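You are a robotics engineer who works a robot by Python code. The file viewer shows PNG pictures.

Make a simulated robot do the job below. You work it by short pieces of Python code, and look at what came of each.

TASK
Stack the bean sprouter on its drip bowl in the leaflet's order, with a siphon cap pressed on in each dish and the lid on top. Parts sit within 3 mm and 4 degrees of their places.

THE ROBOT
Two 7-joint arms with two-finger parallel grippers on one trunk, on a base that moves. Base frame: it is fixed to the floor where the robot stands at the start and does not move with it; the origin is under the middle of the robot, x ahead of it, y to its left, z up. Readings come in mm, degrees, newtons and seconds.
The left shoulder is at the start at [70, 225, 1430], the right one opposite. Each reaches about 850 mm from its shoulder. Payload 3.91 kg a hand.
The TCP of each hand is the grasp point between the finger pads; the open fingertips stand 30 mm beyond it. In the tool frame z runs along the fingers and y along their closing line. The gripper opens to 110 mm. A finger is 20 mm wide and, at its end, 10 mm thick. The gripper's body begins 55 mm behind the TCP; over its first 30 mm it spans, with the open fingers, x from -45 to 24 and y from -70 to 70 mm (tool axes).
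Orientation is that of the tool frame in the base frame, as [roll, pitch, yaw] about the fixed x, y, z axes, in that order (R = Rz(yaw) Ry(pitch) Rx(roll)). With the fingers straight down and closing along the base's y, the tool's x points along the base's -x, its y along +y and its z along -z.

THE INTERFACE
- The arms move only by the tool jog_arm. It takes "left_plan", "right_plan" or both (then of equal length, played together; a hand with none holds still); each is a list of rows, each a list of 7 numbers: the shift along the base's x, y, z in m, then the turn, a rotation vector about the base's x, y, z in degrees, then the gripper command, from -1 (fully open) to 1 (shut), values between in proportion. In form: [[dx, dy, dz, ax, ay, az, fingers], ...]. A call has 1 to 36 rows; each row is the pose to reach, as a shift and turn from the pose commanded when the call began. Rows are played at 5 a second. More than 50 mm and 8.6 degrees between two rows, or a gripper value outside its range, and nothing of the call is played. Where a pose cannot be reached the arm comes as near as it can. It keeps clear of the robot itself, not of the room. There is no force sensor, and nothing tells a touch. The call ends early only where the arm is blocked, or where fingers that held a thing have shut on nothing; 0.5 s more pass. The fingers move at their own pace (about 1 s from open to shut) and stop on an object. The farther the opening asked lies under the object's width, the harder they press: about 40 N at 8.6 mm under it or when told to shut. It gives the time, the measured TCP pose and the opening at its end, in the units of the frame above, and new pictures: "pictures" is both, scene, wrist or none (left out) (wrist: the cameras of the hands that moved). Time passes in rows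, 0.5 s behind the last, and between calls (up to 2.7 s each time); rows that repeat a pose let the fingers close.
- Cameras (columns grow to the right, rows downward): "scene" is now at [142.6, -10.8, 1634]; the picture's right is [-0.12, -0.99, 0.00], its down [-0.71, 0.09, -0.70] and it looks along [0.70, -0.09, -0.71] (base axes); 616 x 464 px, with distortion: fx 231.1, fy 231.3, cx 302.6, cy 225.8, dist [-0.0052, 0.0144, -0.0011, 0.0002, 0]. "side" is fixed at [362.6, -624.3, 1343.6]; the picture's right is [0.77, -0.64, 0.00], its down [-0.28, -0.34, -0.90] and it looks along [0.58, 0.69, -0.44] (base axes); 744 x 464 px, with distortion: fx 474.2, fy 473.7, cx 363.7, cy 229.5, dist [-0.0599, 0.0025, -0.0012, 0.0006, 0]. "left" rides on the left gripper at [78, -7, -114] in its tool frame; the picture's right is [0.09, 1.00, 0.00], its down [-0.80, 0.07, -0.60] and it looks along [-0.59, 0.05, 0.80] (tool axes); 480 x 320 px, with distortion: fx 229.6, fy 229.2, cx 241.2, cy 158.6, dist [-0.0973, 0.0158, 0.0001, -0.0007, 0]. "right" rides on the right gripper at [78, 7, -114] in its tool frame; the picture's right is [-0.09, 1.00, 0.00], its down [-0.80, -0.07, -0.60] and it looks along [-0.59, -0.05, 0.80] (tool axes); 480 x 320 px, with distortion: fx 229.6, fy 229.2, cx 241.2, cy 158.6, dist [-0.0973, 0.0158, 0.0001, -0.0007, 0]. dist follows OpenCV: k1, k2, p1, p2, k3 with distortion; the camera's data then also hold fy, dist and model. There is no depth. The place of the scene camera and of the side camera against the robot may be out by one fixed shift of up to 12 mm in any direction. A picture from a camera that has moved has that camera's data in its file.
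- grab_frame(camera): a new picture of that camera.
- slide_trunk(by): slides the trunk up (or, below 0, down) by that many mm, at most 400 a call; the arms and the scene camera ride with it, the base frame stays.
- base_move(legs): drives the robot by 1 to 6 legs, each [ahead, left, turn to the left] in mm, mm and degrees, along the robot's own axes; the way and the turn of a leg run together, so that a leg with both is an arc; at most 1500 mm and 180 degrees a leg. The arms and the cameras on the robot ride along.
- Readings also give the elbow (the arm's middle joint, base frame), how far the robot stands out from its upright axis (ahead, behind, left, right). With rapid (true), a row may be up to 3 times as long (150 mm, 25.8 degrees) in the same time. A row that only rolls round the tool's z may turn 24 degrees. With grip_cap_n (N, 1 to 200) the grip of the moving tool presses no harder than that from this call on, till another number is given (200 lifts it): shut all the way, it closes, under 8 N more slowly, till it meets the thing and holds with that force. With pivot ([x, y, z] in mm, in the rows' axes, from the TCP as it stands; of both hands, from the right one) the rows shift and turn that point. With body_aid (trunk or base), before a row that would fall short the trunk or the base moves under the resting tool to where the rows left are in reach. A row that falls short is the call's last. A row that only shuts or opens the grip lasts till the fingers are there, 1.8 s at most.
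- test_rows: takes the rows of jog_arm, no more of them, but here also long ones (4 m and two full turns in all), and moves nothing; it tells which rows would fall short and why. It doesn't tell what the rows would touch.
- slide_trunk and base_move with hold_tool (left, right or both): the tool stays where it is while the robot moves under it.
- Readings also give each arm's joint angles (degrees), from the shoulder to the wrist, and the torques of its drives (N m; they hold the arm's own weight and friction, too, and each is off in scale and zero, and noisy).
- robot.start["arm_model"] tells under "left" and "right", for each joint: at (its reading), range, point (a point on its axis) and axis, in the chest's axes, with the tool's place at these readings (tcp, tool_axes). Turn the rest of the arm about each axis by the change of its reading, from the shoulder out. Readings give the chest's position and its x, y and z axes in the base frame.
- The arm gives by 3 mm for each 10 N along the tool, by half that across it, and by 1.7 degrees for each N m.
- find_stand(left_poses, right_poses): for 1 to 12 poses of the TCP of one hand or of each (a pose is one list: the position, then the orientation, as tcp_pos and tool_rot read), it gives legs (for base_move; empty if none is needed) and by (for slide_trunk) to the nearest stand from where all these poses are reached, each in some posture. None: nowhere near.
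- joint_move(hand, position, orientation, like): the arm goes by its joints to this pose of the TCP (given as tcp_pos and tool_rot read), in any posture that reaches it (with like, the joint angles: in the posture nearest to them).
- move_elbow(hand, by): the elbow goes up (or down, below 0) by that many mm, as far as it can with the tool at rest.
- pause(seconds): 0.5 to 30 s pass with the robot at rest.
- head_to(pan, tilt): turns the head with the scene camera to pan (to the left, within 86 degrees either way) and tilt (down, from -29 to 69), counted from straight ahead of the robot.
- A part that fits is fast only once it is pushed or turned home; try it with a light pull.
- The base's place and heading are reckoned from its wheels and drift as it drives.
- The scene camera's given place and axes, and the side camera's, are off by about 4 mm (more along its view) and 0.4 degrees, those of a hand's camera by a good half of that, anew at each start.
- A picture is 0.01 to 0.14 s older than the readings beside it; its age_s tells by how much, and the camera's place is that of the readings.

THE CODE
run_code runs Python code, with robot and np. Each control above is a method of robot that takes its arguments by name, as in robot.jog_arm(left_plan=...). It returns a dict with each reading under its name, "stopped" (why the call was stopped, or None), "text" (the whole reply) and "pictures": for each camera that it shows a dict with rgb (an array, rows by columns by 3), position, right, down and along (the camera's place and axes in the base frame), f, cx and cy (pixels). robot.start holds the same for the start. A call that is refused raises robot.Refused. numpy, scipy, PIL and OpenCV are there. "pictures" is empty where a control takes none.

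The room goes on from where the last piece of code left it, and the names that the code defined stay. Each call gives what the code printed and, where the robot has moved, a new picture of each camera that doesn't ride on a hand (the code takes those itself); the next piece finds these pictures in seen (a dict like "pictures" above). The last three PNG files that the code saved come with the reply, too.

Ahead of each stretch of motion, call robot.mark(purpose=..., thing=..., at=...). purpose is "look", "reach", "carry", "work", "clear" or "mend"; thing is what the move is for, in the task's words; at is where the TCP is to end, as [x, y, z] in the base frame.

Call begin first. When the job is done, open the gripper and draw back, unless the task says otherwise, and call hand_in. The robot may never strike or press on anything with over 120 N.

Request:
begin()

```text
The code runs in /workdir/runs/start0.
time_s: 0.0
left_tcp_pos: [285.8, 111.9, 1053.3]
left_tool_rot: [179.9, 0.0, 180.0]
left_gripper_width: 109.8
left_joint angles: [-21.9, 11.0, -25.5, 132.9, -0.3, -108.5, 27.9]
left_joint torques: [2.04, -0.98, 0.12, 8.2, 0.04, 0.02, -0.02]
left_elbow: [-24.0, 272.6, 1149.7]
right_tcp_pos: [359.6, -112.6, 1019.6]
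right_tool_rot: [-180.0, -0.1, 180.0]
right_gripper_width: 109.8
right_joint angles: [-12.1, 2.6, -18.9, 117.8, -5.7, -105.6, 24.5]
right_joint torques: [5.56, -2.0, -0.18, 7.97, -0.1, -0.11, 0.03]
right_elbow: [26.5, -232.4, 1134.1]
trunk travel left (down, up): [-925.0, 15.0]
robot x, y, heading: [-2.1, -4.9, -0.2]
stands out: [408.0, 265.0, 342.0, 294.0]
chest position: [2.1, -0.4, 1430.1]
chest axes: [[1.0, 0.0, -0.0017], [0.0, 1.0, -0.0001], [0.0017, 0.0001, 1.0]]
head pan, tilt: [-7.0, 45.3]
at 0 s; pictures: scene, side
```

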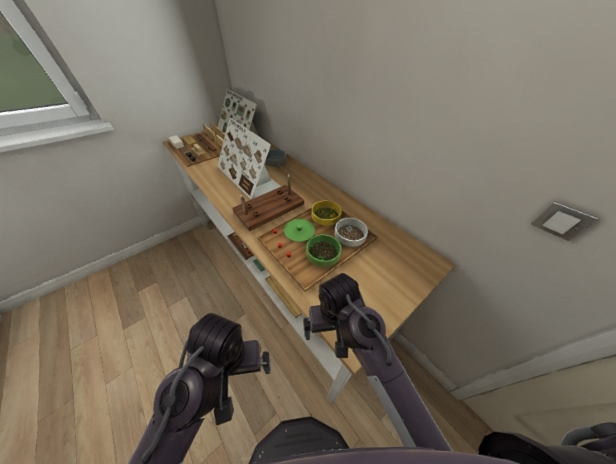

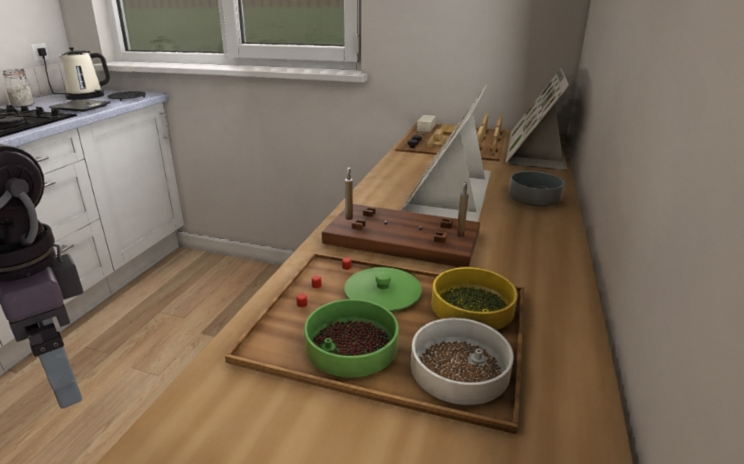

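```python
from PIL import Image
import cv2
print(robot.start.keys())
for k,v in robot.start.items():
    if k not in('pictures','text'): print(k,v)
P=robot.start['pictures']
for c in P: print(c,{k:v for k,v in P[c].items() if k!='rgb'})
def crop(p,box,s,name):
    im=Image.fromarray(p['rgb'] if isinstance(p,dict) else p).crop(box); im=im.resize((int(im.width*s),int(im.height*s)),Image.LANCZOS); im.save(name)
crop(P['scene'],(150,70,400,300),5,'a.png')
crop(P['side'],(200,50,620,450),3,'b.png')
```

```text
dict_keys(['stopped', 'text', 'time_s', 'left_tcp_pos', 'left_tool_rot', 'left_gripper_width', 'left_joint angles', 'left_joint torques', 'left_elbow', 'right_tcp_pos', 'right_tool_rot', 'right_gripper_width', 'right_joint angles', 'right_joint torques', 'right_elbow', 'trunk travel left (down, up)', 'robot x, y, heading', 'stands out', 'chest position', 'chest axes', 'head pan, tilt', 'pictures', 'arm_model'])
stopped None
time_s 0.0
left_tcp_pos [285.8, 111.9, 1053.3]
left_tool_rot [179.9, 0.0, 180.0]
left_gripper_width 109.8
left_joint angles [-21.9, 11.0, -25.5, 132.9, -0.3, -108.5, 27.9]
left_joint torques [2.04, -0.98, 0.12, 8.2, 0.04, 0.02, -0.02]
left_elbow [-24.0, 272.6, 1149.7]
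right_tcp_pos [359.6, -112.6, 1019.6]
right_tool_rot [-180.0, -0.1, 180.0]
right_gripper_width 109.8
right_joint angles [-12.1, 2.6, -18.9, 117.8, -5.7, -105.6, 24.5]
right_joint torques [5.56, -2.0, -0.18, 7.97, -0.1, -0.11, 0.03]
right_elbow [26.5, -232.4, 1134.1]
trunk travel left (down, up) [-925.0, 15.0]
robot x, y, heading [-2.1, -4.9, -0.2]
stands out [408.0, 265.0, 342.0, 294.0]
chest position [2.1, -0.4, 1430.1]
chest axes [[1.0, 0.0, -0.0017], [0.0, 1.0, -0.0001], [0.0017, 0.0001, 1.0]]
head pan, tilt [-7.0, 45.3]
arm_model {'left': {'at': [-21.92, 10.95, -25.48, 132.93, -0.32, -108.51, 27.9], 'range': [[-66.0, 170.0], [-23.0, 147.0], [-147.0, 147.0], [2.0, 144.0], [-84.0, 84.0], [-115.0, 115.0], [-172.0, 172.0]], 'point': [[67.5, 154.8, 0.3], [67.5, 224.8, 0.3], [34.7, 241.9, -81.7], [-25.8, 273.4, -281.3], [219.2, 145.4, -209.2], [282.0, 112.2, -185.2], [282.2, 112.2, -240.2]], 'axis': [[0.0, -1.0, -0.0001], [0.9283, 0.0, -0.3717], [0.365, -0.1901, 0.9114], [-0.4631, -0.8863, 0.0005], [-0.2829, 0.1484, 0.9476], [-0.4678, -0.8838, -0.0012], [-0.0025, -0.0001, 1.0]], 'slides': [False, False, False, False, False, False, False], 'tcp': [282.5, 112.2, -375.2], 'tool_axes': [[-1.0, -0.0001, -0.0025], [-0.0001, 1.0, 0.0001], [0.0025, 0.0001, -1.0]]}, 'right': {'at': [-12.11, 2.56, -18.92, 117.84, -5.73, -105.59, 24.54], 'range': [[-66.0, 170.0], [-23.0, 147.0], [-147.0, 147.0], [2.0, 144.0], [-84.0, 84.0], [-115.0, 115.0], [-172.0, 172.0]], 'point': [[67.5, -155.2, 0.3], [67.5, -225.2, 0.3], [48.8, -229.2, -87.7], [23.6, -232.1, -297.1], [288.6, -142.3, -239.5], [354.3, -112.3, -219.1], [354.4, -112.2, -274.1]], 'axis': [[0.0, -1.0, -0.0001], [-0.9781, 0.0, 0.208], [-0.2078, -0.0446, -0.9771], [0.3259, -0.945, -0.0262], [0.2469, 0.1118, -0.9626], [0.4155, -0.9096, 0.0009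], [0.0026, 0.0002, -1.0]], 'slides': [False, False, False, False, False, False, False], 'tcp': [354.8, -112.2, -409.1], 'tool_axes': [[-1.0, -0.0002, -0.0026], [-0.0002, 1.0, 0.0002], [0.0026, 0.0002, -1.0]]}}
scene {'position': array([ 142.6,  -10.8, 1634. ]), 'right': array([-1.214e-01, -9.926e-01,  3.000e-04]), 'down': array([-0.7066,  0.0862, -0.7024]), 'along': array([ 0.6971, -0.0855, -0.7118]), 'f': 231.1, 'cx': 302.6, 'cy': 225.8, 'fy': 231.3, 'dist': array([-0.0052,  0.0144, -0.0011,  0.0002,  0.    ]), 'model': 'radial', 'age_s': 0.033}
right {'position': array([ 280. , -104.1, 1133.5]), 'right': array([ 0.087 ,  0.9962, -0.0013]), 'down': array([ 0.8021, -0.0693,  0.5931]), 'along': array([ 0.5908, -0.0526, -0.8051]), 'f': 229.6, 'cx': 241.2, 'cy': 158.6, 'fy': 229.2, 'dist': array([-0.0973,  0.0158,  0.0001, -0.0007,  0.    ]), 'model': 'radial', 'age_s': 0.035}
left {'position': array([ 209.3,  105.7, 1168. ]), 'right': array([-8.790e-02,  9.961e-01,  8.000e-04]), 'down': array([0.8007, 0.0702, 0.5949]), 'along': array([ 0.5925,  0.0529, -0.8038]), 'f': 229.6, 'cx': 241.2, 'cy': 158.6, 'fy': 229.2, 'dist': array([-0.0973,  0.0158,  0.0001, -0.0007,  0.    ]), 'model': 'radial', 'age_s': 0.018}
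side {'position': array([ 362.6, -624.3, 1343.6]), 'right': array([ 0.7665, -0.6422,  0.    ]), 'down': array([-0.2841, -0.3391, -0.8968]), 'along': array([ 0.576 ,  0.6874, -0.4424]), 'f': 474.2, 'cx': 363.7, 'cy': 229.5, 'fy': 473.7, 'dist': array([-0.0599,  0.0025, -0.0012,  0.0006,  0.    ]), 'model': 'radial', 'age_s': 0.087}
at 0 s; pictures: a.png, b.png
```

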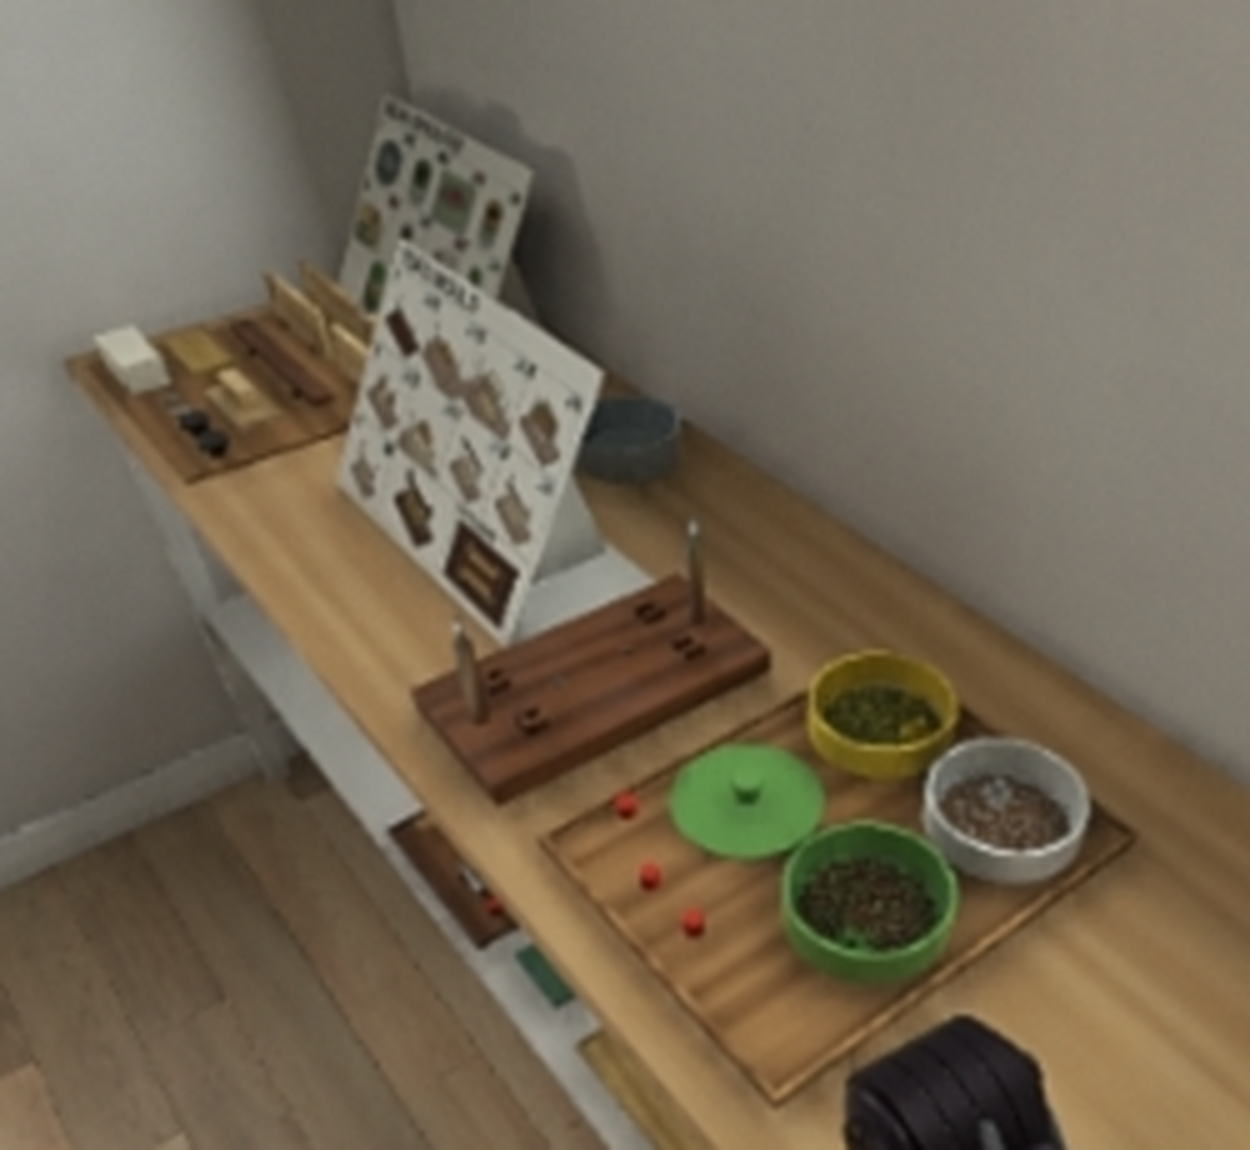

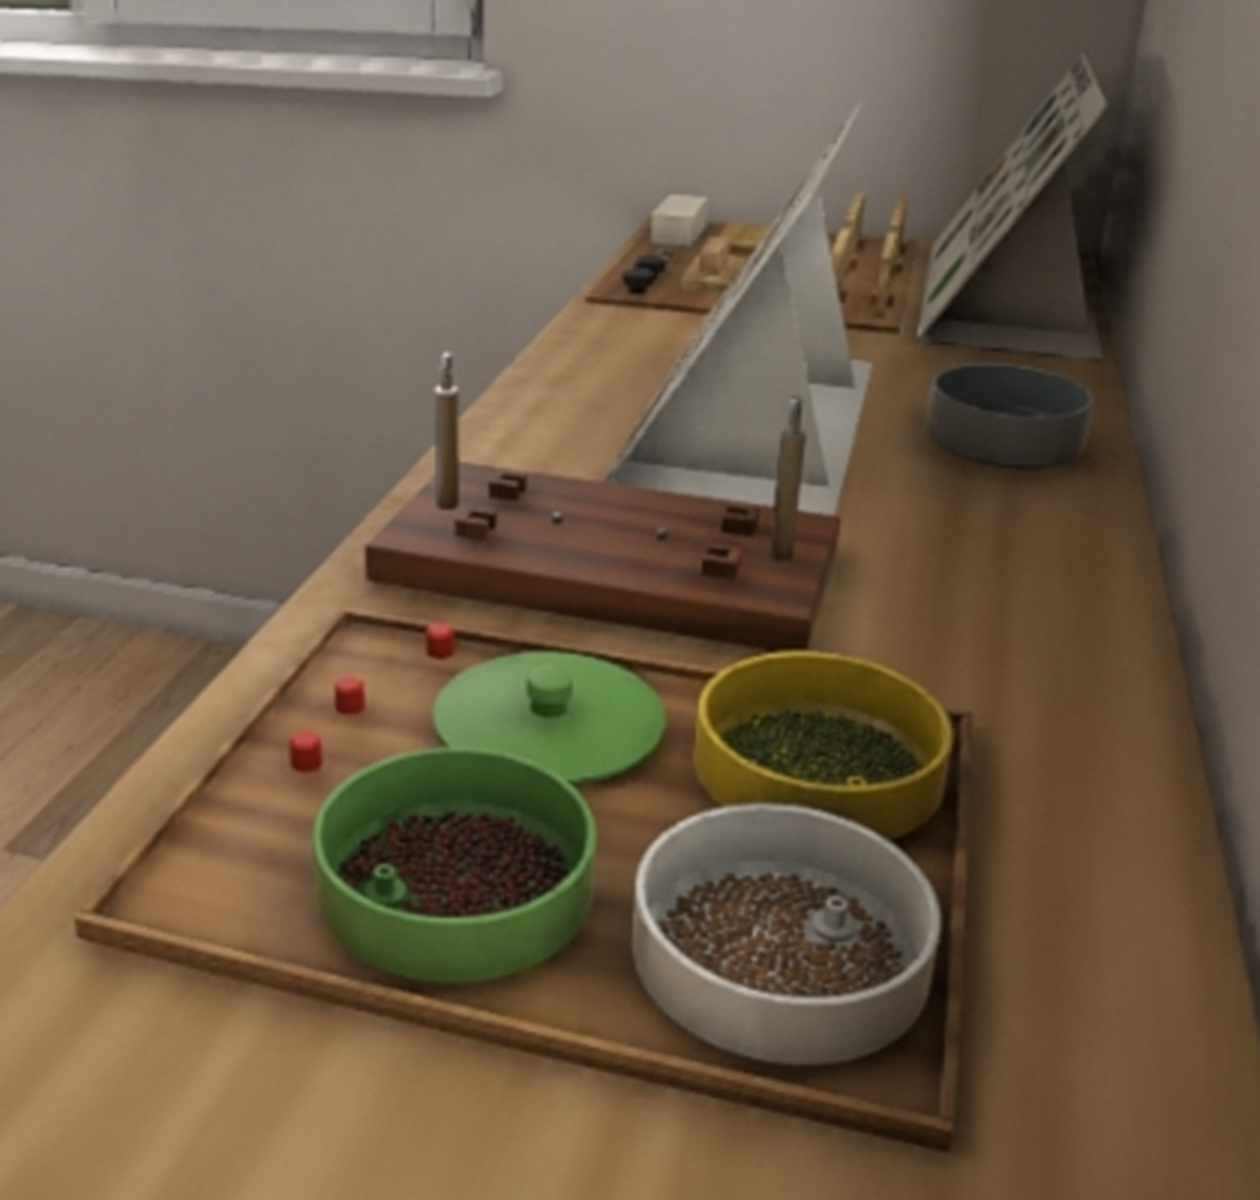

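```python
np.set_printoptions(precision=1,suppress=True,linewidth=150)
def Kmat(p): return np.array([[p['f'],0,p['cx']],[0,p.get('fy',p['f']),p['cy']],[0,0,1]])
def Rmat(p): return np.array([p['right'],p['down'],p['along']],float)
def ray(p,uv):
    x=cv2.undistortPointsIter(np.array(uv,float).reshape(-1,1,2),Kmat(p),np.array(p['dist'],float),None,None,(3,100,1e-9)).reshape(-1,2)
    d=np.c_[x,np.ones(len(x))]@Rmat(p); d/=np.linalg.norm(d,axis=1)[:,None]
    return d[0] if np.ndim(uv)==1 else d
def proj(p,X):
    X=np.array(X,float); c=(X.reshape(-1,3)-p['position'])@Rmat(p).T
    uv,_=cv2.projectPoints(c,np.zeros(3),np.zeros(3),Kmat(p),np.array(p['dist'],float))
    uv=uv.reshape(-1,2)
    return uv[0] if X.ndim==1 else uv
def onz(p,uv,z):
    d=ray(p,uv); o=np.array(p['position'])
    return o+d*((z-o[2])/d[...,2])[...,None]
def tri(*obs):
    A=np.zeros((3,3));b=np.zeros(3)
    for p,uv in obs:
        d=ray(p,uv);M=np.eye(3)-np.outer(d,d);A+=M;b+=M@p['position']
    X=np.linalg.solve(A,b)
    return X,[np.linalg.norm(np.cross(X-p['position'],ray(p,uv))).round(1) for p,uv in obs]
S0,D0=P['scene'],P['side']
sa=lambda x,y:(150+x/5-.5,70+y/5-.5)
sb=lambda x,y:(200+x/3-.5,50+y/3-.5)
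for n,a,b in [('cap1',(626,805),(440,640)),('cap2',(650,876),(349,694)),('cap3',(693,922),(305,750)),('knob',(746,780),(549,680)),('trayNL',(777,1100),(78,917)),('trayFL',(542,838),(346,615)),('trayNR',(1136,833),(951,1130)),('post1',(457,623),(447,353)),('post2',(693,521),(795,398)),('whitespout',(997,783),(836,902)),('bowl',(627,422),(1010,392)),('leaf1 TR',(604,372),(860,103)),('leaf1 BR',(507,640),(608,480)),('leaf2 TR',(533,170),(1106,102)),('leaf2 TL',(388,95),(1085,55)),('tray2',(188,480),(587,299)),('board',(497,780),(367,545))]:
    print(n,*tri((S0,sa(*a)),(D0,sb(*b))))
crop(P['left'],(0,0,480,320),2,'a.png');crop(P['right'],(0,0,480,320),2,'b.png')
```

```text
cap1 [868.1  27.3 868.8] [np.float64(6.9), np.float64(6.9)]
cap2 [781.9   9.8 869.3] [np.float64(6.3), np.float64(6.3)]
cap3 [728.  -23.  868.8] [np.float64(6.8), np.float64(6.8)]
knob [866.5 -82.1 889.8] [np.float64(6.4), np.float64(6.4)]
trayNL [560.3 -71.9 866.8] [np.float64(6.0), np.float64(6.0)]
trayFL [843.6 103.3 863. ] [np.float64(5.8), np.float64(5.8)]
trayNR [ 788.2 -425.9  858.6] [np.float64(6.3), np.float64(6.3)]
post1 [ 978.   159.6 1008. ] [np.float64(2.9), np.float64(2.9)]
post2 [1111.5  -57.7 1006. ] [np.float64(5.9), np.float64(5.9)]
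whitespout [ 851.6 -312.1  874. ] [np.float64(5.4), np.float64(5.4)]
bowl [1506.1    0.7  902.5] [np.float64(7.9), np.float64(7.9)]
leaf1 TR [1202.6    3.4 1156. ] [np.float64(30.2), np.float64(30.2)]
leaf1 BR [1132.8  143.7  866.8] [np.float64(2.1), np.float64(2.1)]
leaf2 TR [1768.8   93.  1121.6] [np.float64(5.7), np.float64(5.7)]
leaf2 TL [2125.3  313.3 1118.5] [np.float64(7.5), np.float64(7.5)]
tray2 [1497.6  550.7  864. ] [np.float64(7.7), np.float64(7.7)]
board [890.6 140.3 890.5] [np.float64(8.0), np.float64(8.0)]
at 0 s; pictures: a.png, b.png
```

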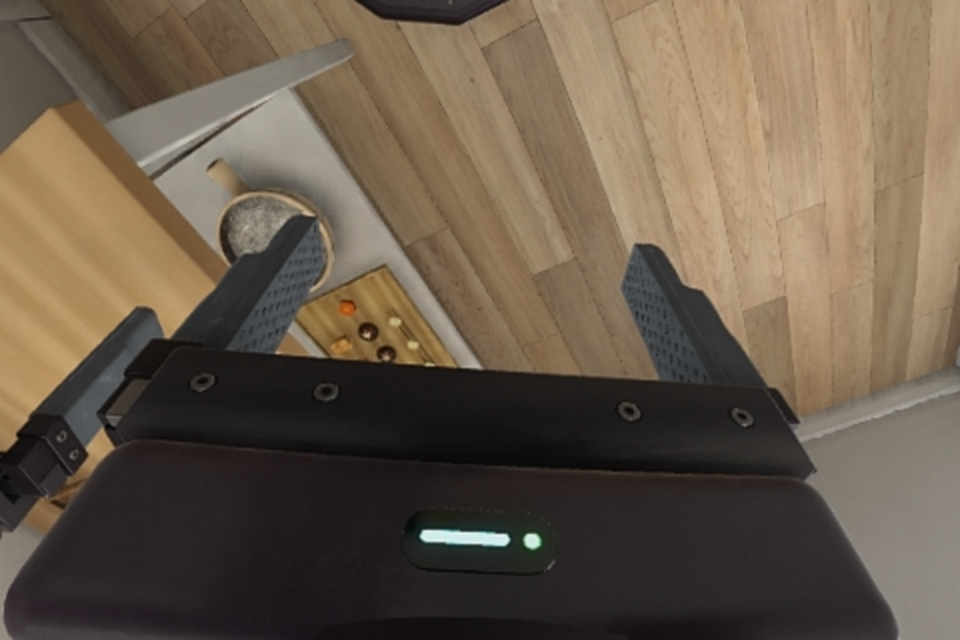

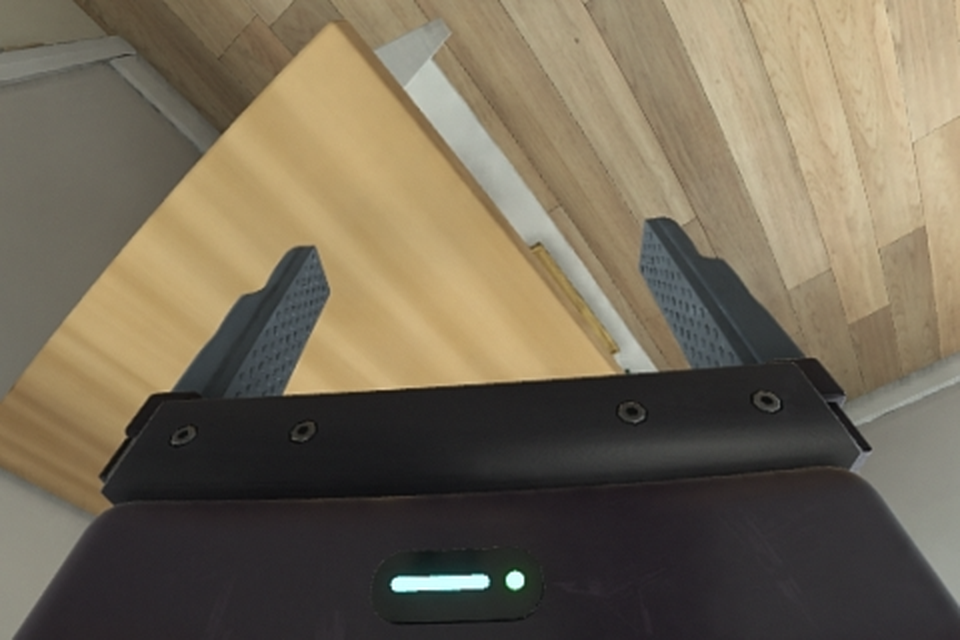

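```python
th=np.radians(32)
def toUV(X): X=np.array(X); return np.array([X[0]*np.cos(th)+X[1]*np.sin(th),X[0]*np.sin(th)-X[1]*np.cos(th),X[2]])
R0=P['right'];L0=P['left']
print('corner',tri((R0,(335/2-.5,22/2-.5)),(L0,(52/2-.5,110/2-.5))))
for z in (850,):
  for n,p,uv in [('corner R',R0,(167,10.5)),('edge R',R0,(307,186)),('end R',R0,(0,200)),('corner L',L0,(25.5,54.5)),('edge far',S0,sa(67,362)),('edge near',S0,sa(712,1148)),('back corner',S0,(454,266)),('leaf1 BL',S0,sa(338,485)),('leaf1 BR',S0,sa(507,640)),('side edge1',D0,(100,463)),('side edge2',D0,sb(430,450)),('side back1',D0,(632,463)),('side back2',D0,sb(1130,450)),('leaf2 BR',D0,sb(920,338)),('leaf2 back',D0,sb(1100,357)),('leaf1 backfar',D0,sb(870,362))]:
    X=onz(p,uv,z);print(n,X,toUV(X))
for n,uv in [('leg foot',(345/2,48/2)),('base',(460/2,22/2)),('base2',(380/2,15/2))]:
    for z in (0,200,300): X=onz(L0,uv,z);print(n,X,toUV(X))
crop(S0,(150,200,500,464),3,'a.png')
```

```text
corner (array([ 285.6, -181.6,  858.5]), [np.float64(2.3), np.float64(2.3)])
corner R [ 283.6 -184.8  850. ] [142.5 307.  850. ]
edge R [555.4 -16.2 850. ] [462.4 308.1 850. ]
end R [ 549.6 -615.4  850. ] [139.9 813.2 850. ]
corner L [ 289.8 -188.5  850. ] [145.9 313.4 850. ]
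edge far [1898.9  815.3  850. ] [2042.4  314.9  850. ]
edge near [543.9 -21.  850. ] [450.2 306.  850. ]
back corner [ 607.5 -688.   850. ] [150.6 905.4 850. ]
leaf1 BL [1502.9  371.9  850. ] [1471.6  481.   850. ]
leaf1 BR [1157.9  147.1  850. ] [1059.9  488.9  850. ]
side edge1 [ 355.8 -140.2  850. ] [227.4 307.5 850. ]
side edge2 [1079.8  319.3  850. ] [1084.9  301.4  850. ]
side back1 [ 844.4 -549.2  850. ] [425.1 913.2 850. ]
side back2 [1569.2  -88.7  850. ] [1283.8  906.8  850. ]
leaf2 BR [1694.7  226.6  850. ] [1557.3  705.9  850. ]
leaf2 back [1792.4   63.8  850. ] [1553.9  895.7  850. ]
leaf1 backfar [1584.4  212.6  850. ] [1456.3  659.3  850. ]
leg foot [ 338.2 -195.1    0. ] [183.4 344.6   0. ]
leg foot [ 316.1 -143.6  200. ] [192.  289.3 200. ]
leg foot [ 305.1 -117.8  300. ] [196.3 261.6 300. ]
base [266.8  62.4   0. ] [259.4  88.4   0. ]
base [257.   69.8 200. ] [254.9  76.9 200. ]
base [252.   73.5 300. ] [252.7  71.2 300. ]
base2 [ 266.  -113.8    0. ] [165.3 237.4   0. ]
base2 [256.3 -76.2 200. ] [176.9 200.4 200. ]
base2 [251.4 -57.4 300. ] [182.8 181.9 300. ]
at 0 s; pictures: a.png
```

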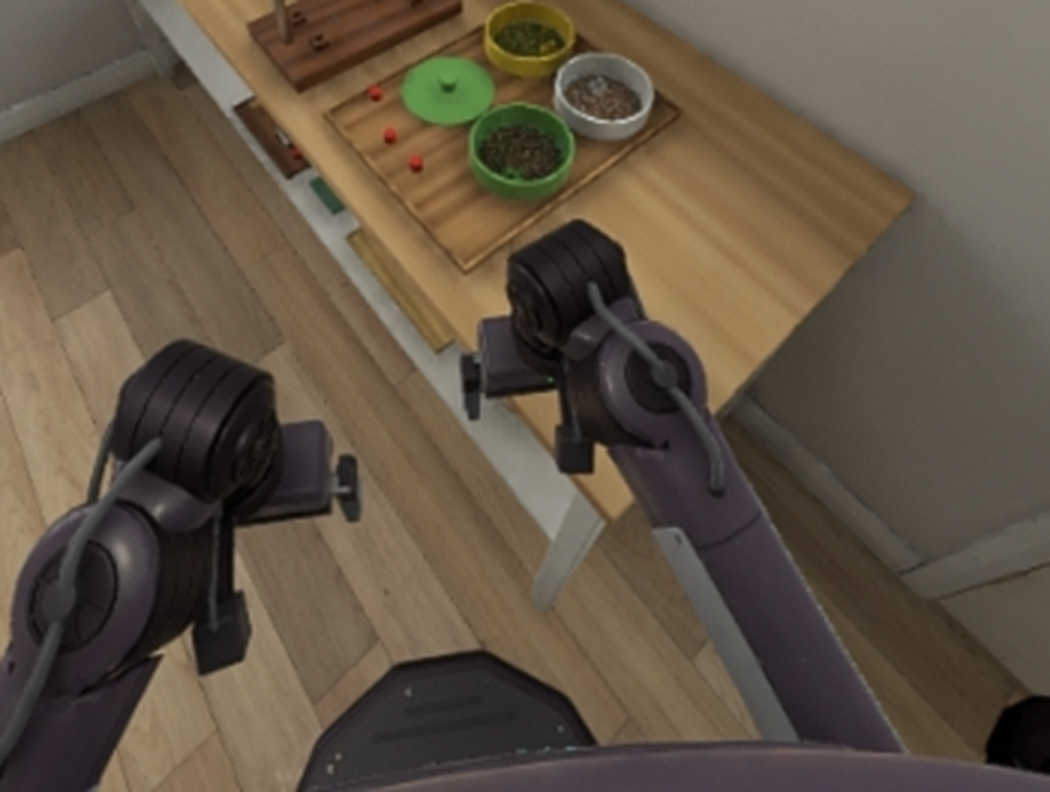

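```python
from scipy.spatial.transform import Rotation as Rot
from scipy.optimize import least_squares
U=np.array([np.cos(th),np.sin(th),0]);V=np.array([np.sin(th),-np.cos(th),0]);Z=np.array([0,0,1.])
def W(u,v,z=0): return u*U+v*V+z*Z
print('cabinet',toUV(onz(D0,(180,246),0)),toUV(onz(D0,(70,320),0)),'wall',toUV(onz(D0,(270,265),0)))
def leg(p0,p1):
    d=np.array(p1[:2])-np.array(p0[:2]); t=np.radians(p1[2]-p0[2]); a=np.radians(p0[2])+t/2
    k=1/np.sinc(t/2/np.pi)
    return [float(k*(d[0]*np.cos(a)+d[1]*np.sin(a))),float(k*(-d[0]*np.sin(a)+d[1]*np.cos(a))),float(p1[2]-p0[2])]
st=robot.start
def show(r):
    for k in ['stopped','time_s','right_tcp_pos','right_tool_rot','right_gripper_width','right_joint angles','right_joint torques','right_elbow','robot x, y, heading','chest position']: print(k,r.get(k))
    print('tcp uv',toUV(r['right_tcp_pos']),'base uv',toUV(list(r['robot x, y, heading'][:2])+[0]))
p0=st['robot x, y, heading'];p1=[*W(300,-15)[:2],15];p2=[*W(1480,10)[:2],15]
legs=[leg(p0,p1),leg(p1,p2)];print(legs)
robot.mark(purpose='look',thing='leaflet',at=[float(x) for x in W(1790,222,1020)])
st=robot.base_move(legs=legs);show(st)
st=robot.head_to(pan=-62,tilt=44);S1=st['pictures']['scene'];print({k:v for k,v in S1.items() if k!='rgb'})
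c=proj(S1,W(1765,785,985)).astype(int);crop(S1,(c[0]-80,c[1]-65,c[0]+80,c[1]+65),8,'a.png')
```

```text
cabinet [ 2007.7 -1106.      0. ] [ 1219.4 -1137.3     0. ] wall [1978.6 -479.8    0. ]
[[270.0313860001609, 143.53202767718167, 15.2], [1135.7489046544501, 321.09099267375353, 0.0]]
stopped None
time_s 9.2
right_tcp_pos [1642.3, 784.1, 1019.8]
right_tool_rot [-180.0, -0.1, -163.9]
right_gripper_width 109.8
right_joint angles [-12.0, 2.5, -18.9, 117.8, -5.7, -105.7, 24.5]
right_joint torques [4.93, -2.17, -0.44, 8.29, -0.09, -0.12, 0.04]
right_elbow [1359.6, 573.3, 1133.3]
robot x, y, heading [1263.8, 795.0, 16.0]
chest position [1269.9, 793.5, 1430.4]
tcp uv [1808.3  205.3 1019.8] base uv [1493.    -4.5    0. ]
{'position': array([1380.8,  741.4, 1636.3]), 'right': array([-0.7, -0.7,  0. ]), 'down': array([-0.5,  0.5, -0.7]), 'along': array([ 0.5, -0.5, -0.7]), 'f': 231.1, 'cx': 302.6, 'cy': 225.8, 'fy': 231.3, 'dist': array([-0.,  0., -0.,  0.,  0.]), 'model': 'radial', 'age_s': 0.041}
at 11 s; pictures: scene, side, a.png
```

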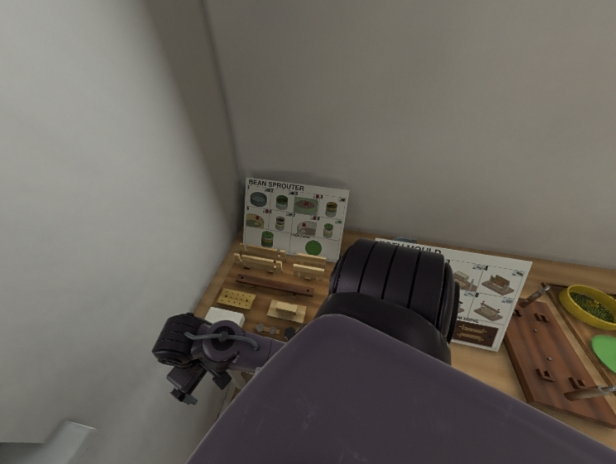

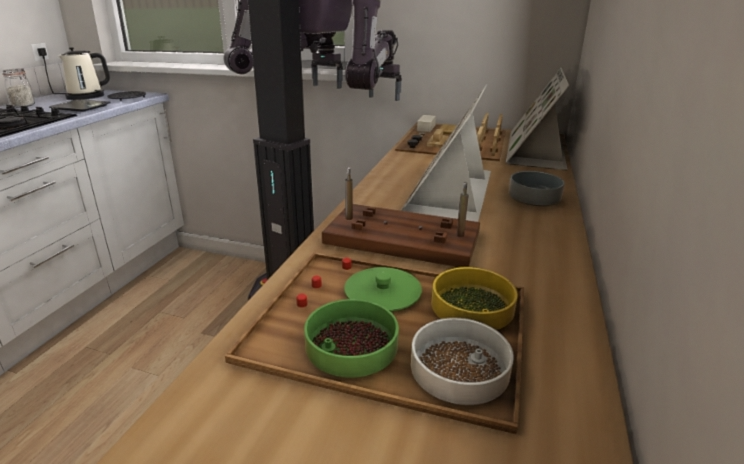

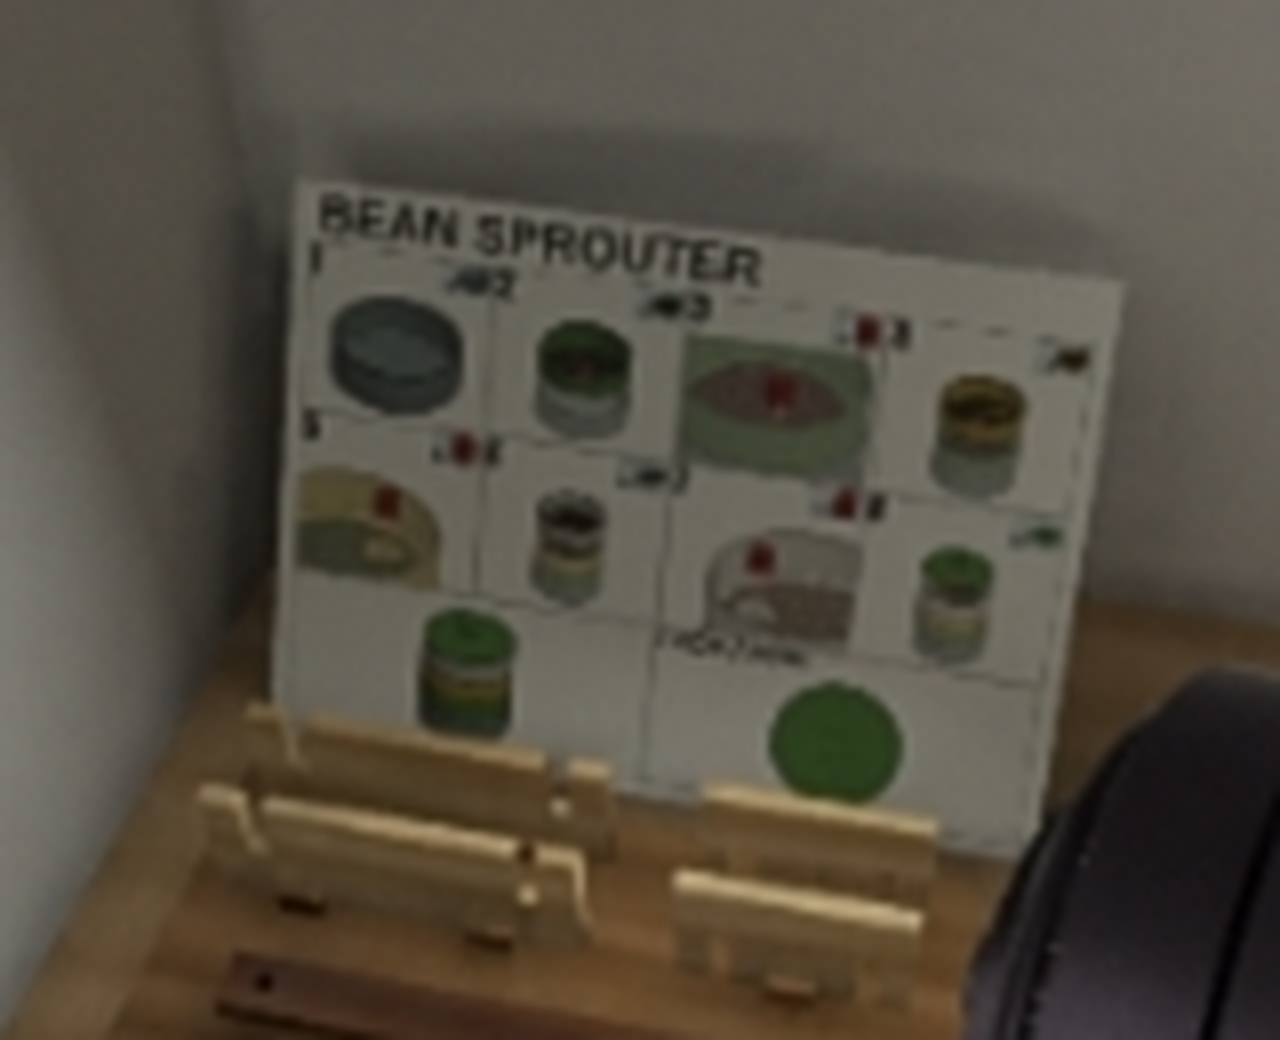

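```python
np.set_printoptions(precision=2,suppress=True,linewidth=150)
AM=robot.start['arm_model']['right']
def fk(q,m=AM):
    R=np.eye(3);t=np.zeros(3);pts=[];axs=[]
    for i in range(7):
        p=np.array(m['point'][i]);a=np.array(m['axis'][i]);a=a/np.linalg.norm(a)
        pts.append(R@p+t);axs.append(R@a)
        Ri=Rot.from_rotvec(a*np.radians(q[i]-m['at'][i])).as_matrix()
        t=R@(p-Ri@p)+t;R=R@Ri
    return np.array(pts),R@np.array(m['tcp'])+t,R@np.array(m['tool_axes']).T,np.array(axs)
def pose(r,h='right'): return np.array(r[h+'_tcp_pos'],float),Rot.from_euler('xyz',r[h+'_tool_rot'],degrees=True).as_matrix()
def armpts(r):
    pts,tcp,R,_=fk(r['right_joint angles']);C=np.array(r['chest axes']).T
    return np.array([toUV(C@p+r['chest position']) for p in [*pts,tcp]])
print(armpts(st))
c0=c-np.array([80,65])
cs=np.array([(298,178),(1127,283),(1040,860)])/8+c0-.5
BR=onz(S1,cs[2],853);print('BR',toUV(BR))
for z in (1090,1100,1110,1120): print(z,toUV(onz(S1,cs[0],z)),toUV(onz(S1,cs[1],z)),'leaf1 TR',toUV(onz(S1,(532,261),z)),toUV(onz(S0,sa(604,372),z)),'TL',toUV(onz(S1,(375,238),z)),toUV(onz(S0,sa(402,242),z)))
print(toUV(tri((S0,sa(402,242)),(D0,sb(860,103)))[0]),toUV(tri((S0,sa(604,372)),(S1,(532,261)))[0]))
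def toolR(head,lean=0):
    # head: base-frame direction (deg) of the tool's -x; lean: fingers swing that way from straight down
    return (Rot.from_euler('z',head,degrees=True)*Rot.from_euler('y',-lean,degrees=True)).as_matrix()@np.diag([-1.,1,-1])
p_,R_=pose(robot.start); CAMP=R_.T@(R0['position']-p_); CAMR=Rmat(R0)@R_; print(CAMP,CAMR)
def camAt(p,R):
    d={k:v for k,v in R0.items() if k!='rgb'};M=CAMR@R.T
    d.update(position=p+R@CAMP,right=M[0],down=M[1],along=M[2]);return d
def path(p0,R0_,wps,g0,step=42,astep=7.5,ease=True,smooth=0.0):
    # wps: (pos,R,grip); returns rows relative to (p0,R0_)
    Ps=[np.array(p0,float)]+[np.array(w[0],float) for w in wps];Rs=[R0_]+[w[1] for w in wps];G=[g0]+[w[2] for w in wps]
    dp=[];dr=[];dg=[]
    for i in range(len(wps)):
        rv=Rot.from_matrix(Rs[i+1]@Rs[i].T).as_rotvec()
        n=max(2,int(20*max(np.linalg.norm(Ps[i+1]-Ps[i])/step,np.degrees(np.linalg.norm(rv))/astep)))
        for s in np.arange(0 if i==0 else 1,n+1)/n:
            dp.append(Ps[i]+s*(Ps[i+1]-Ps[i]));dr.append(Rot.from_rotvec(rv*s).as_matrix()@Rs[i]);dg.append(G[i]+s*(G[i+1]-G[i]))
    dp=np.array(dp);N=len(dp)
    if smooth:
        k=int(20*smooth);dp=np.array([dp[i-min(k,i,N-1-i):i+min(k,i,N-1-i)+1].mean(0) for i in range(N)])
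    L=(N-1)/20
    n=int(np.ceil(L+(2 if ease else 0)));w=np.ones(n)
    if ease: w=np.minimum(1,np.minimum((np.arange(n)+1)/3,(n-np.arange(n))/3))
    s=np.cumsum(w)/w.sum()*(N-1);rows=[]
    for x in s:
        i=min(int(x),N-2);f=x-i;p=dp[i]*(1-f)+dp[i+1]*f
        R=Rot.from_rotvec(Rot.from_matrix(dr[i+1]@dr[i].T).as_rotvec()*f).as_matrix()@dr[i]
        rows.append([*((p-p0)/1000),*np.degrees(Rot.from_matrix(R@R0_.T).as_rotvec()),float(np.clip(dg[i]*(1-f)+dg[i+1]*f,-1,1))])
    return [[float(v) for v in r] for r in rows]
gw=lambda w:float(1-2*w/110)
for lean,pp in [(38,W(1770,655,1165)),(35,W(1770,640,1160))]:
    cam=camAt(pp,toolR(-58,lean));print(toUV(cam['position']),proj(cam,[W(1555,858,1110),W(1975,858,1110),W(1555,755,935),W(1975,755,935),W(1765,706,850)]))
rows=path(*pose(st),[(W(1795,380,1120),toolR(-12,12),-1),(W(1770,655,1165),toolR(-58,38),-1)],-1,smooth=2)
print(len(rows),robot.test_rows(right_plan=rows)['text'])
```

```text
[[1519.4   167.66 1430.6 ]
 [1500.26  235.   1430.61]
 [1481.07  233.61 1342.63]
 [1455.79  229.25 1133.27]
 [1735.36  215.53 1190.35]
 [1806.81  204.74 1210.63]
 [1806.72  204.61 1155.63]
 [1806.58  204.58 1020.62]]
BR [1540.34  714.97  853.  ]
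1090 [1989.71  904.81 1090.  ] [1541.25  902.24 1090.  ] leaf1 TR [ 996.42  653.55 1090.  ] [1089.32  661.96 1090.  ] TL [1441.94  650.94 1090.  ] [1531.39  658.76 1090.  ]
1100 [1981.91  890.13 1100.  ] [1541.66  887.61 1100.  ] leaf1 TR [1006.81  643.47 1100.  ] [1071.42  651.35 1100.  ] TL [1444.17  640.91 1100.  ] [1505.36  648.21 1100.  ]
1110 [1974.12  875.46 1110.  ] [1542.08  872.98 1110.  ] leaf1 TR [1017.2   633.39 1110.  ] [1053.51  640.74 1110.  ] TL [1446.4   630.88 1110.  ] [1479.33  637.66 1110.  ]
1120 [1966.32  860.78 1120.  ] [1542.49  858.35 1120.  ] leaf1 TR [1027.58  623.31 1120.  ] [1035.6   630.13 1120.  ] TL [1448.63  620.85 1120.  ] [1453.3   627.11 1120.  ]
[1445.8   622.84 1119.67] [1028.33  624.18 1122.41]
[  79.8     8.5  -113.76] [[-0.09  1.    0.  ]
 [-0.8  -0.07 -0.59]
 [-0.59 -0.05  0.8 ]]
[1778.5   522.08 1205.52] [[114.73 166.47]
 [380.88 147.94]
 [ 88.5   32.46]
 [386.13   3.28]
 [226.17 -64.15]]
[1778.5   509.38 1207.42] [[119.9  178.45]
 [377.59 161.17]
 [ 98.51  51.09]
 [379.38  24.73]
 [229.14 -36.37]]
14 every row is in reach
at 11 s; pictures: scene, side
```

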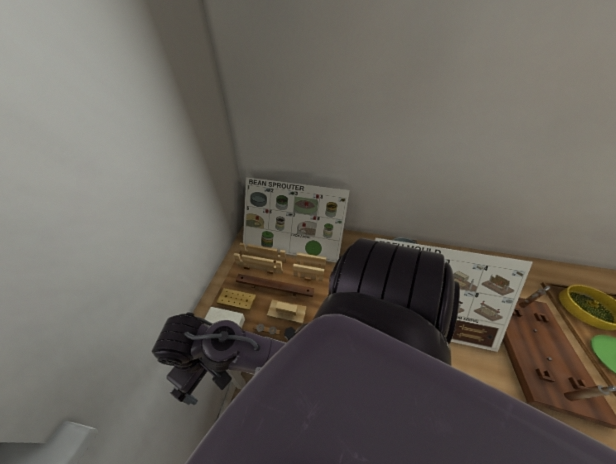

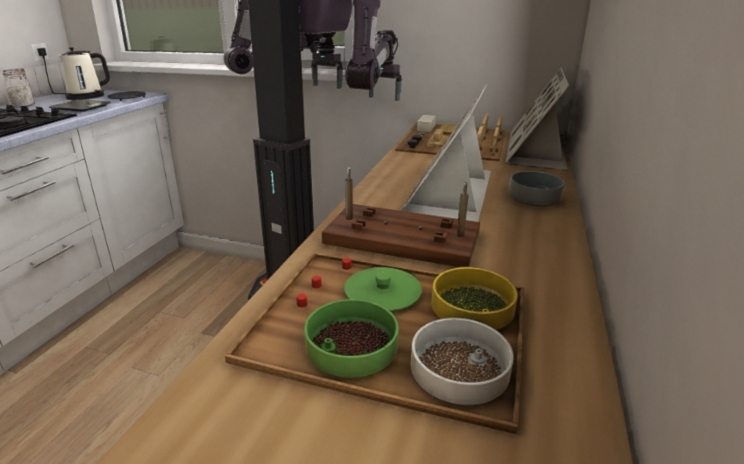

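```python
pp=W(1755,690,1195);RR=toolR(-58,29)
cam=camAt(pp,RR);print(toUV(cam['position']),proj(cam,[W(1542,858,1120),W(1966,858,1120),W(1542,755,935),W(1966,755,935),W(1755,712,850)]))
CMD=list(pose(st));GR=-1.
def go(wps,pictures='wrist',test=False,**kw):
    global st,CMD,GR
    ex={k:kw.pop(k) for k in ('grip_cap_n',) if k in kw}
    rows=path(CMD[0],CMD[1],wps,GR,**kw)
    t=robot.test_rows(right_plan=rows)['text']
    if test or 'every row is in reach' not in t:
        print(len(rows),t); 
        if not test: raise RuntimeError('not in reach')
        return
    st=robot.jog_arm(right_plan=rows,pictures=pictures,**ex)
    GR=wps[-1][2]
    if st['stopped']: print('STOPPED',st['text']);CMD=list(pose(st))
    else: CMD=[np.array(wps[-1][0],float),wps[-1][1]]
    return st['pictures'].get('right')
def avg(cam,n=6):
    fs=[robot.grab_frame(camera=cam)['pictures'][cam] for _ in range(n)]
    d=dict(fs[-1]);d['rgbf']=np.mean([f['rgb'].astype(np.float32) for f in fs],0);d['rgb']=d['rgbf'].round().astype(np.uint8);return d
robot.mark(purpose='look',thing='leaflet',at=pp.tolist())
go([(W(1795,380,1130),toolR(-12,10),-1),(pp,RR,-1)],smooth=2);show(st);print(armpts(st))
H1=avg('right')
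Image.fromarray(H1['rgb'][:200,50:440][::-1,::-1]).resize((1560,800),Image.LANCZOS).save('a.png')
```

```text
[1763.5   565.05 1255.81] [[105.75 167.1 ]
 [394.81 146.97]
 [ 93.84  26.13]
 [385.23  -2.35]
 [231.37 -54.63]]
15 right hand would fall short: row 4, 5, 6, 7, 8, 9, 10, 11, 12 (row 4: the arm would meet the robot's body; short by 10.0 mm and 1.0 degrees; another posture of the arm reaches the last pose; with body_aid the robot looks for a place from which the rows are in reach)
Traceback (most recent call last):
  File "code6", line 23, in <module>
    go([(W(1795,380,1130),toolR(-12,10),-1),(pp,RR,-1)],smooth=2);show(st);print(armpts(st))
    ~~^^^^^^^^^^^^^^^^^^^^^^^^^^^^^^^^^^^^^^^^^^^^^^^^^^^^^^^^^^^
  File "code6", line 12, in go
    if not test: raise RuntimeError('not in reach')
                 ^^^^^^^^^^^^^^^^^^^^^^^^^^^^^^^^^^
RuntimeError: not in reach
at 11 s; pictures: scene, side
```

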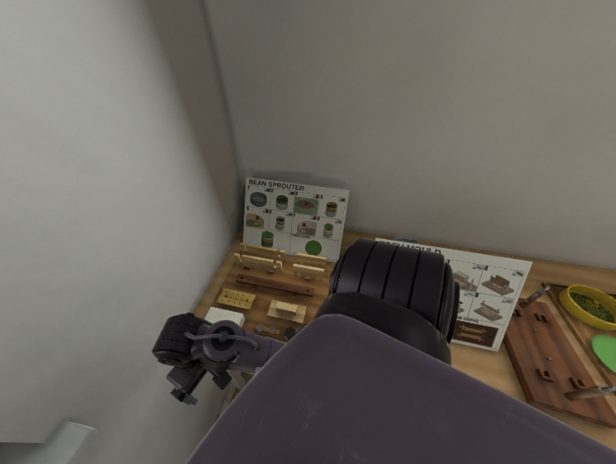

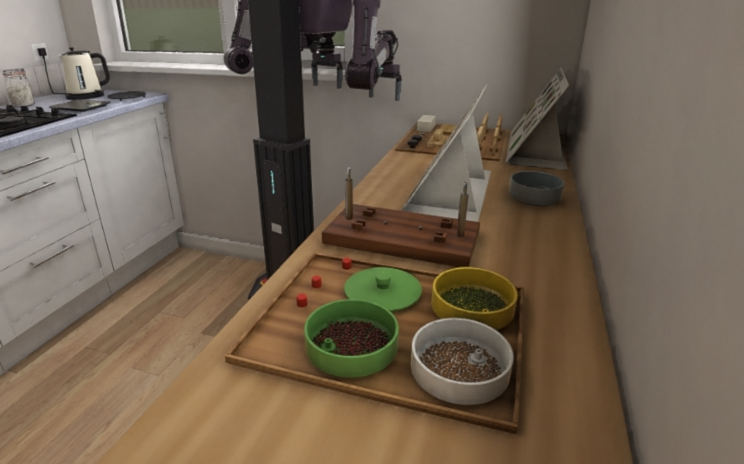

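```python
pp=W(1755,675,1185);RR=toolR(-58,31)
for mid in [(W(1795,380,1110),toolR(-12,12),-1),(W(1795,390,1100),toolR(-14,14),-1),(W(1800,400,1090),toolR(-14,16),-1)]:
    wps=[mid,(pp,RR,-1)]
    t=robot.test_rows(right_plan=path(*CMD,wps,GR,smooth=2))['text'];print(t)
    if 'every row' in t: break
robot.mark(purpose='look',thing='leaflet',at=pp.tolist())
go(wps,smooth=2);show(st);print(armpts(st))
H1=avg('right')
Image.fromarray(H1['rgb'][:200,50:440][::-1,::-1]).resize((1560,800),Image.LANCZOS).save('a.png')
```

```text
every row is in reach
stopped None
time_s 14.6
right_tcp_pos [1844.8, 357.7, 1183.3]
right_tool_rot [-179.9, 31.0, 122.4]
right_gripper_width 109.8
right_joint angles [4.7, 28.7, 27.1, 106.3, 4.1, -102.2, 42.5]
right_joint torques [8.81, 9.55, 3.65, 7.03, 0.3, 0.25, 0.01]
right_elbow [1476.7, 461.3, 1173.4]
robot x, y, heading [1263.9, 795.0, 16.0]
chest position [1269.5, 791.0, 1429.0]
tcp uv [1754.03  674.25 1183.3 ] base uv [1493.13   -4.43    0.  ]
[[1518.27  169.67 1428.94]
 [1499.13  237.   1428.84]
 [1493.56  280.24 1350.05]
 [1495.06  393.53 1172.13]
 [1701.72  538.1  1306.26]
 [1751.56  576.03 1347.62]
 [1751.68  604.27 1300.43]
 [1751.76  673.76 1184.69]]
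at 15 s; pictures: scene, side, a.png
```

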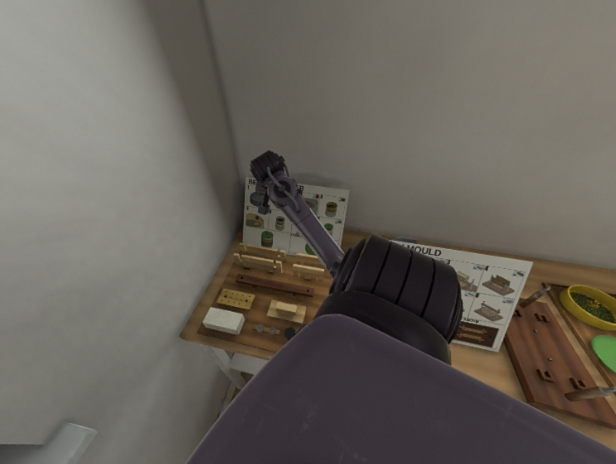

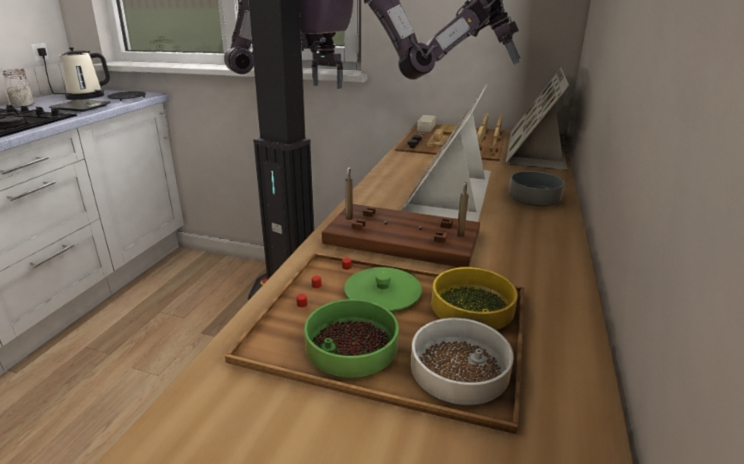

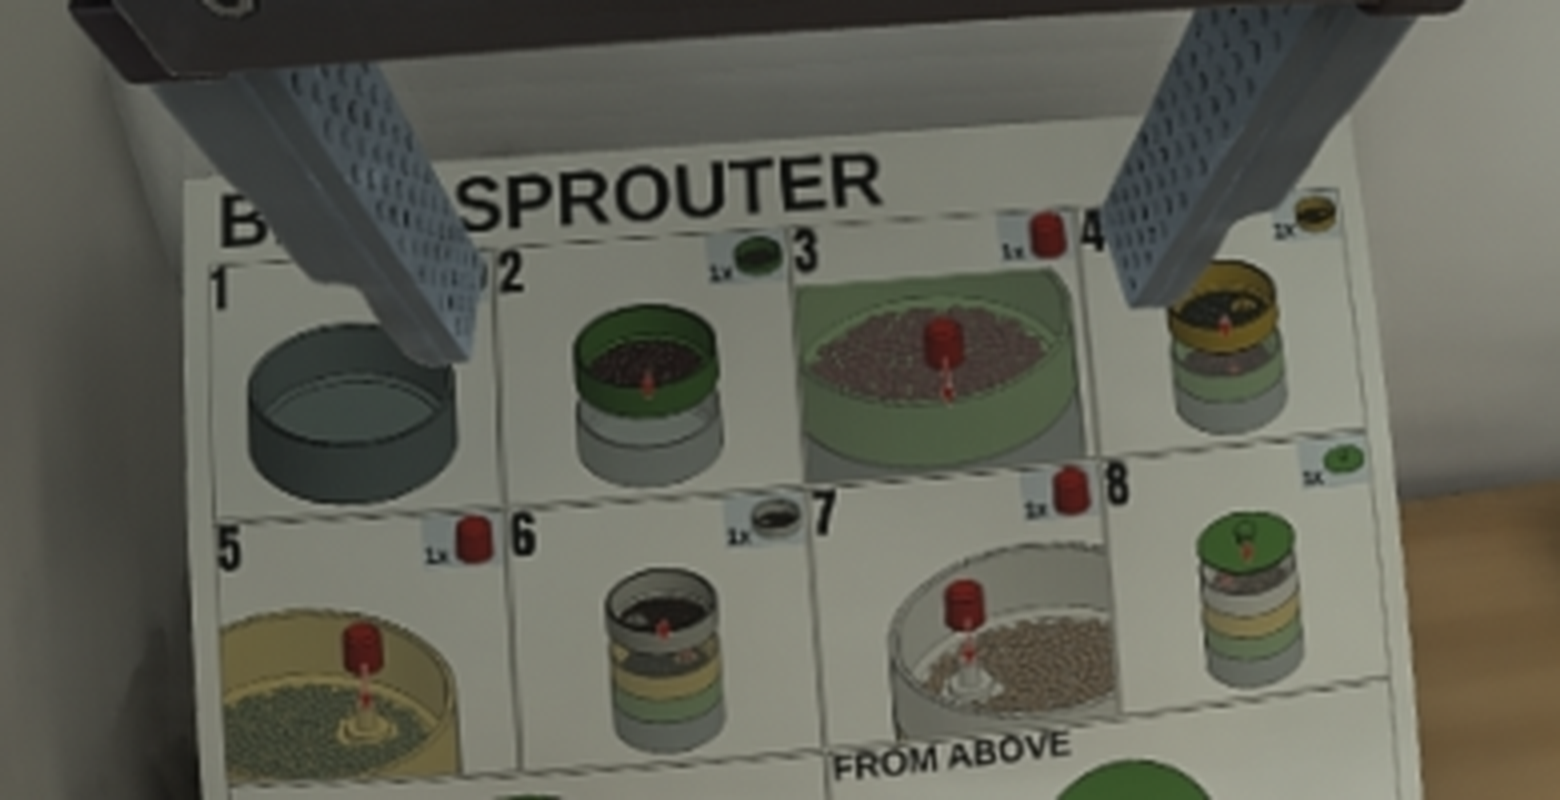

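```python
D1=avg('side',8)
def zoom(p,box,s,name,curves=(),pts=(),gain=1.0,grid=True):
    a=np.clip(p.get('rgbf',p['rgb']).astype(np.float32)*gain,0,255)
    x0,y0,x1,y1=[int(b) for b in box];x0=max(x0,0);y0=max(y0,0)
    im=cv2.resize(a[y0:y1,x0:x1],None,fx=s,fy=s,interpolation=cv2.INTER_CUBIC).clip(0,255).astype(np.uint8).copy()
    T=lambda uv:((np.array(uv)-[x0,y0]+.5)*s-.5)
    cols=[(255,0,255),(0,255,255),(255,60,60),(255,255,0),(80,80,255)]
    for i,cv in enumerate(curves):
        for q in T(proj(p,cv)): cv2.circle(im,tuple(int(round(x)) for x in q),1,cols[i%5],-1)
    for q in pts: cv2.drawMarker(im,tuple(int(round(x)) for x in T(q)),(255,255,255),cv2.MARKER_CROSS,7,1)
    if grid:
        for x in range((x0//10+1)*10,x1,10):
            X=int(T((x,0))[0]);cv2.line(im,(X,0),(X,6),(255,255,255));cv2.putText(im,str(x),(X-12,18),0,.35,(255,255,255))
        for y in range((y0//10+1)*10,y1,10):
            Y=int(T((0,y))[1]);cv2.line(im,(0,Y),(6,Y),(255,255,255));cv2.putText(im,str(y),(8,Y+4),0,.35,(255,255,255))
    if name: Image.fromarray(im).save(name)
    return im
def circ(c,r,n=72,a0=0,a1=360,R=None):
    a=np.radians(np.linspace(a0,a1,n,endpoint=False));q=np.c_[r*np.cos(a),r*np.sin(a),0*a]
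    return np.array(c)+(q if R is None else q@R.T)
zoom(D1,(285,245,530,415),6,'a.png')
zoom(D1,(495,160,580,215),14,'b.png',gain=1.6)
# rectify leaflet
o=W(1975,858,1120);ex=-U;ey=W(0,712-858,853-1120);ey/=np.linalg.norm(ey)
gx,gy=np.meshgrid(np.arange(0,450,.3),np.arange(0,240,.3))
uv=proj(H1,(o+gx[...,None]*ex+gy[...,None]*ey).reshape(-1,3)).reshape(*gx.shape,2).astype(np.float32)
Image.fromarray(np.clip(cv2.remap(H1['rgbf'],uv[...,0],uv[...,1],cv2.INTER_CUBIC)*1.6,0,255).astype(np.uint8)).save('c.png')
```

```text
at 15 s; pictures: a.png, b.png, c.png
```

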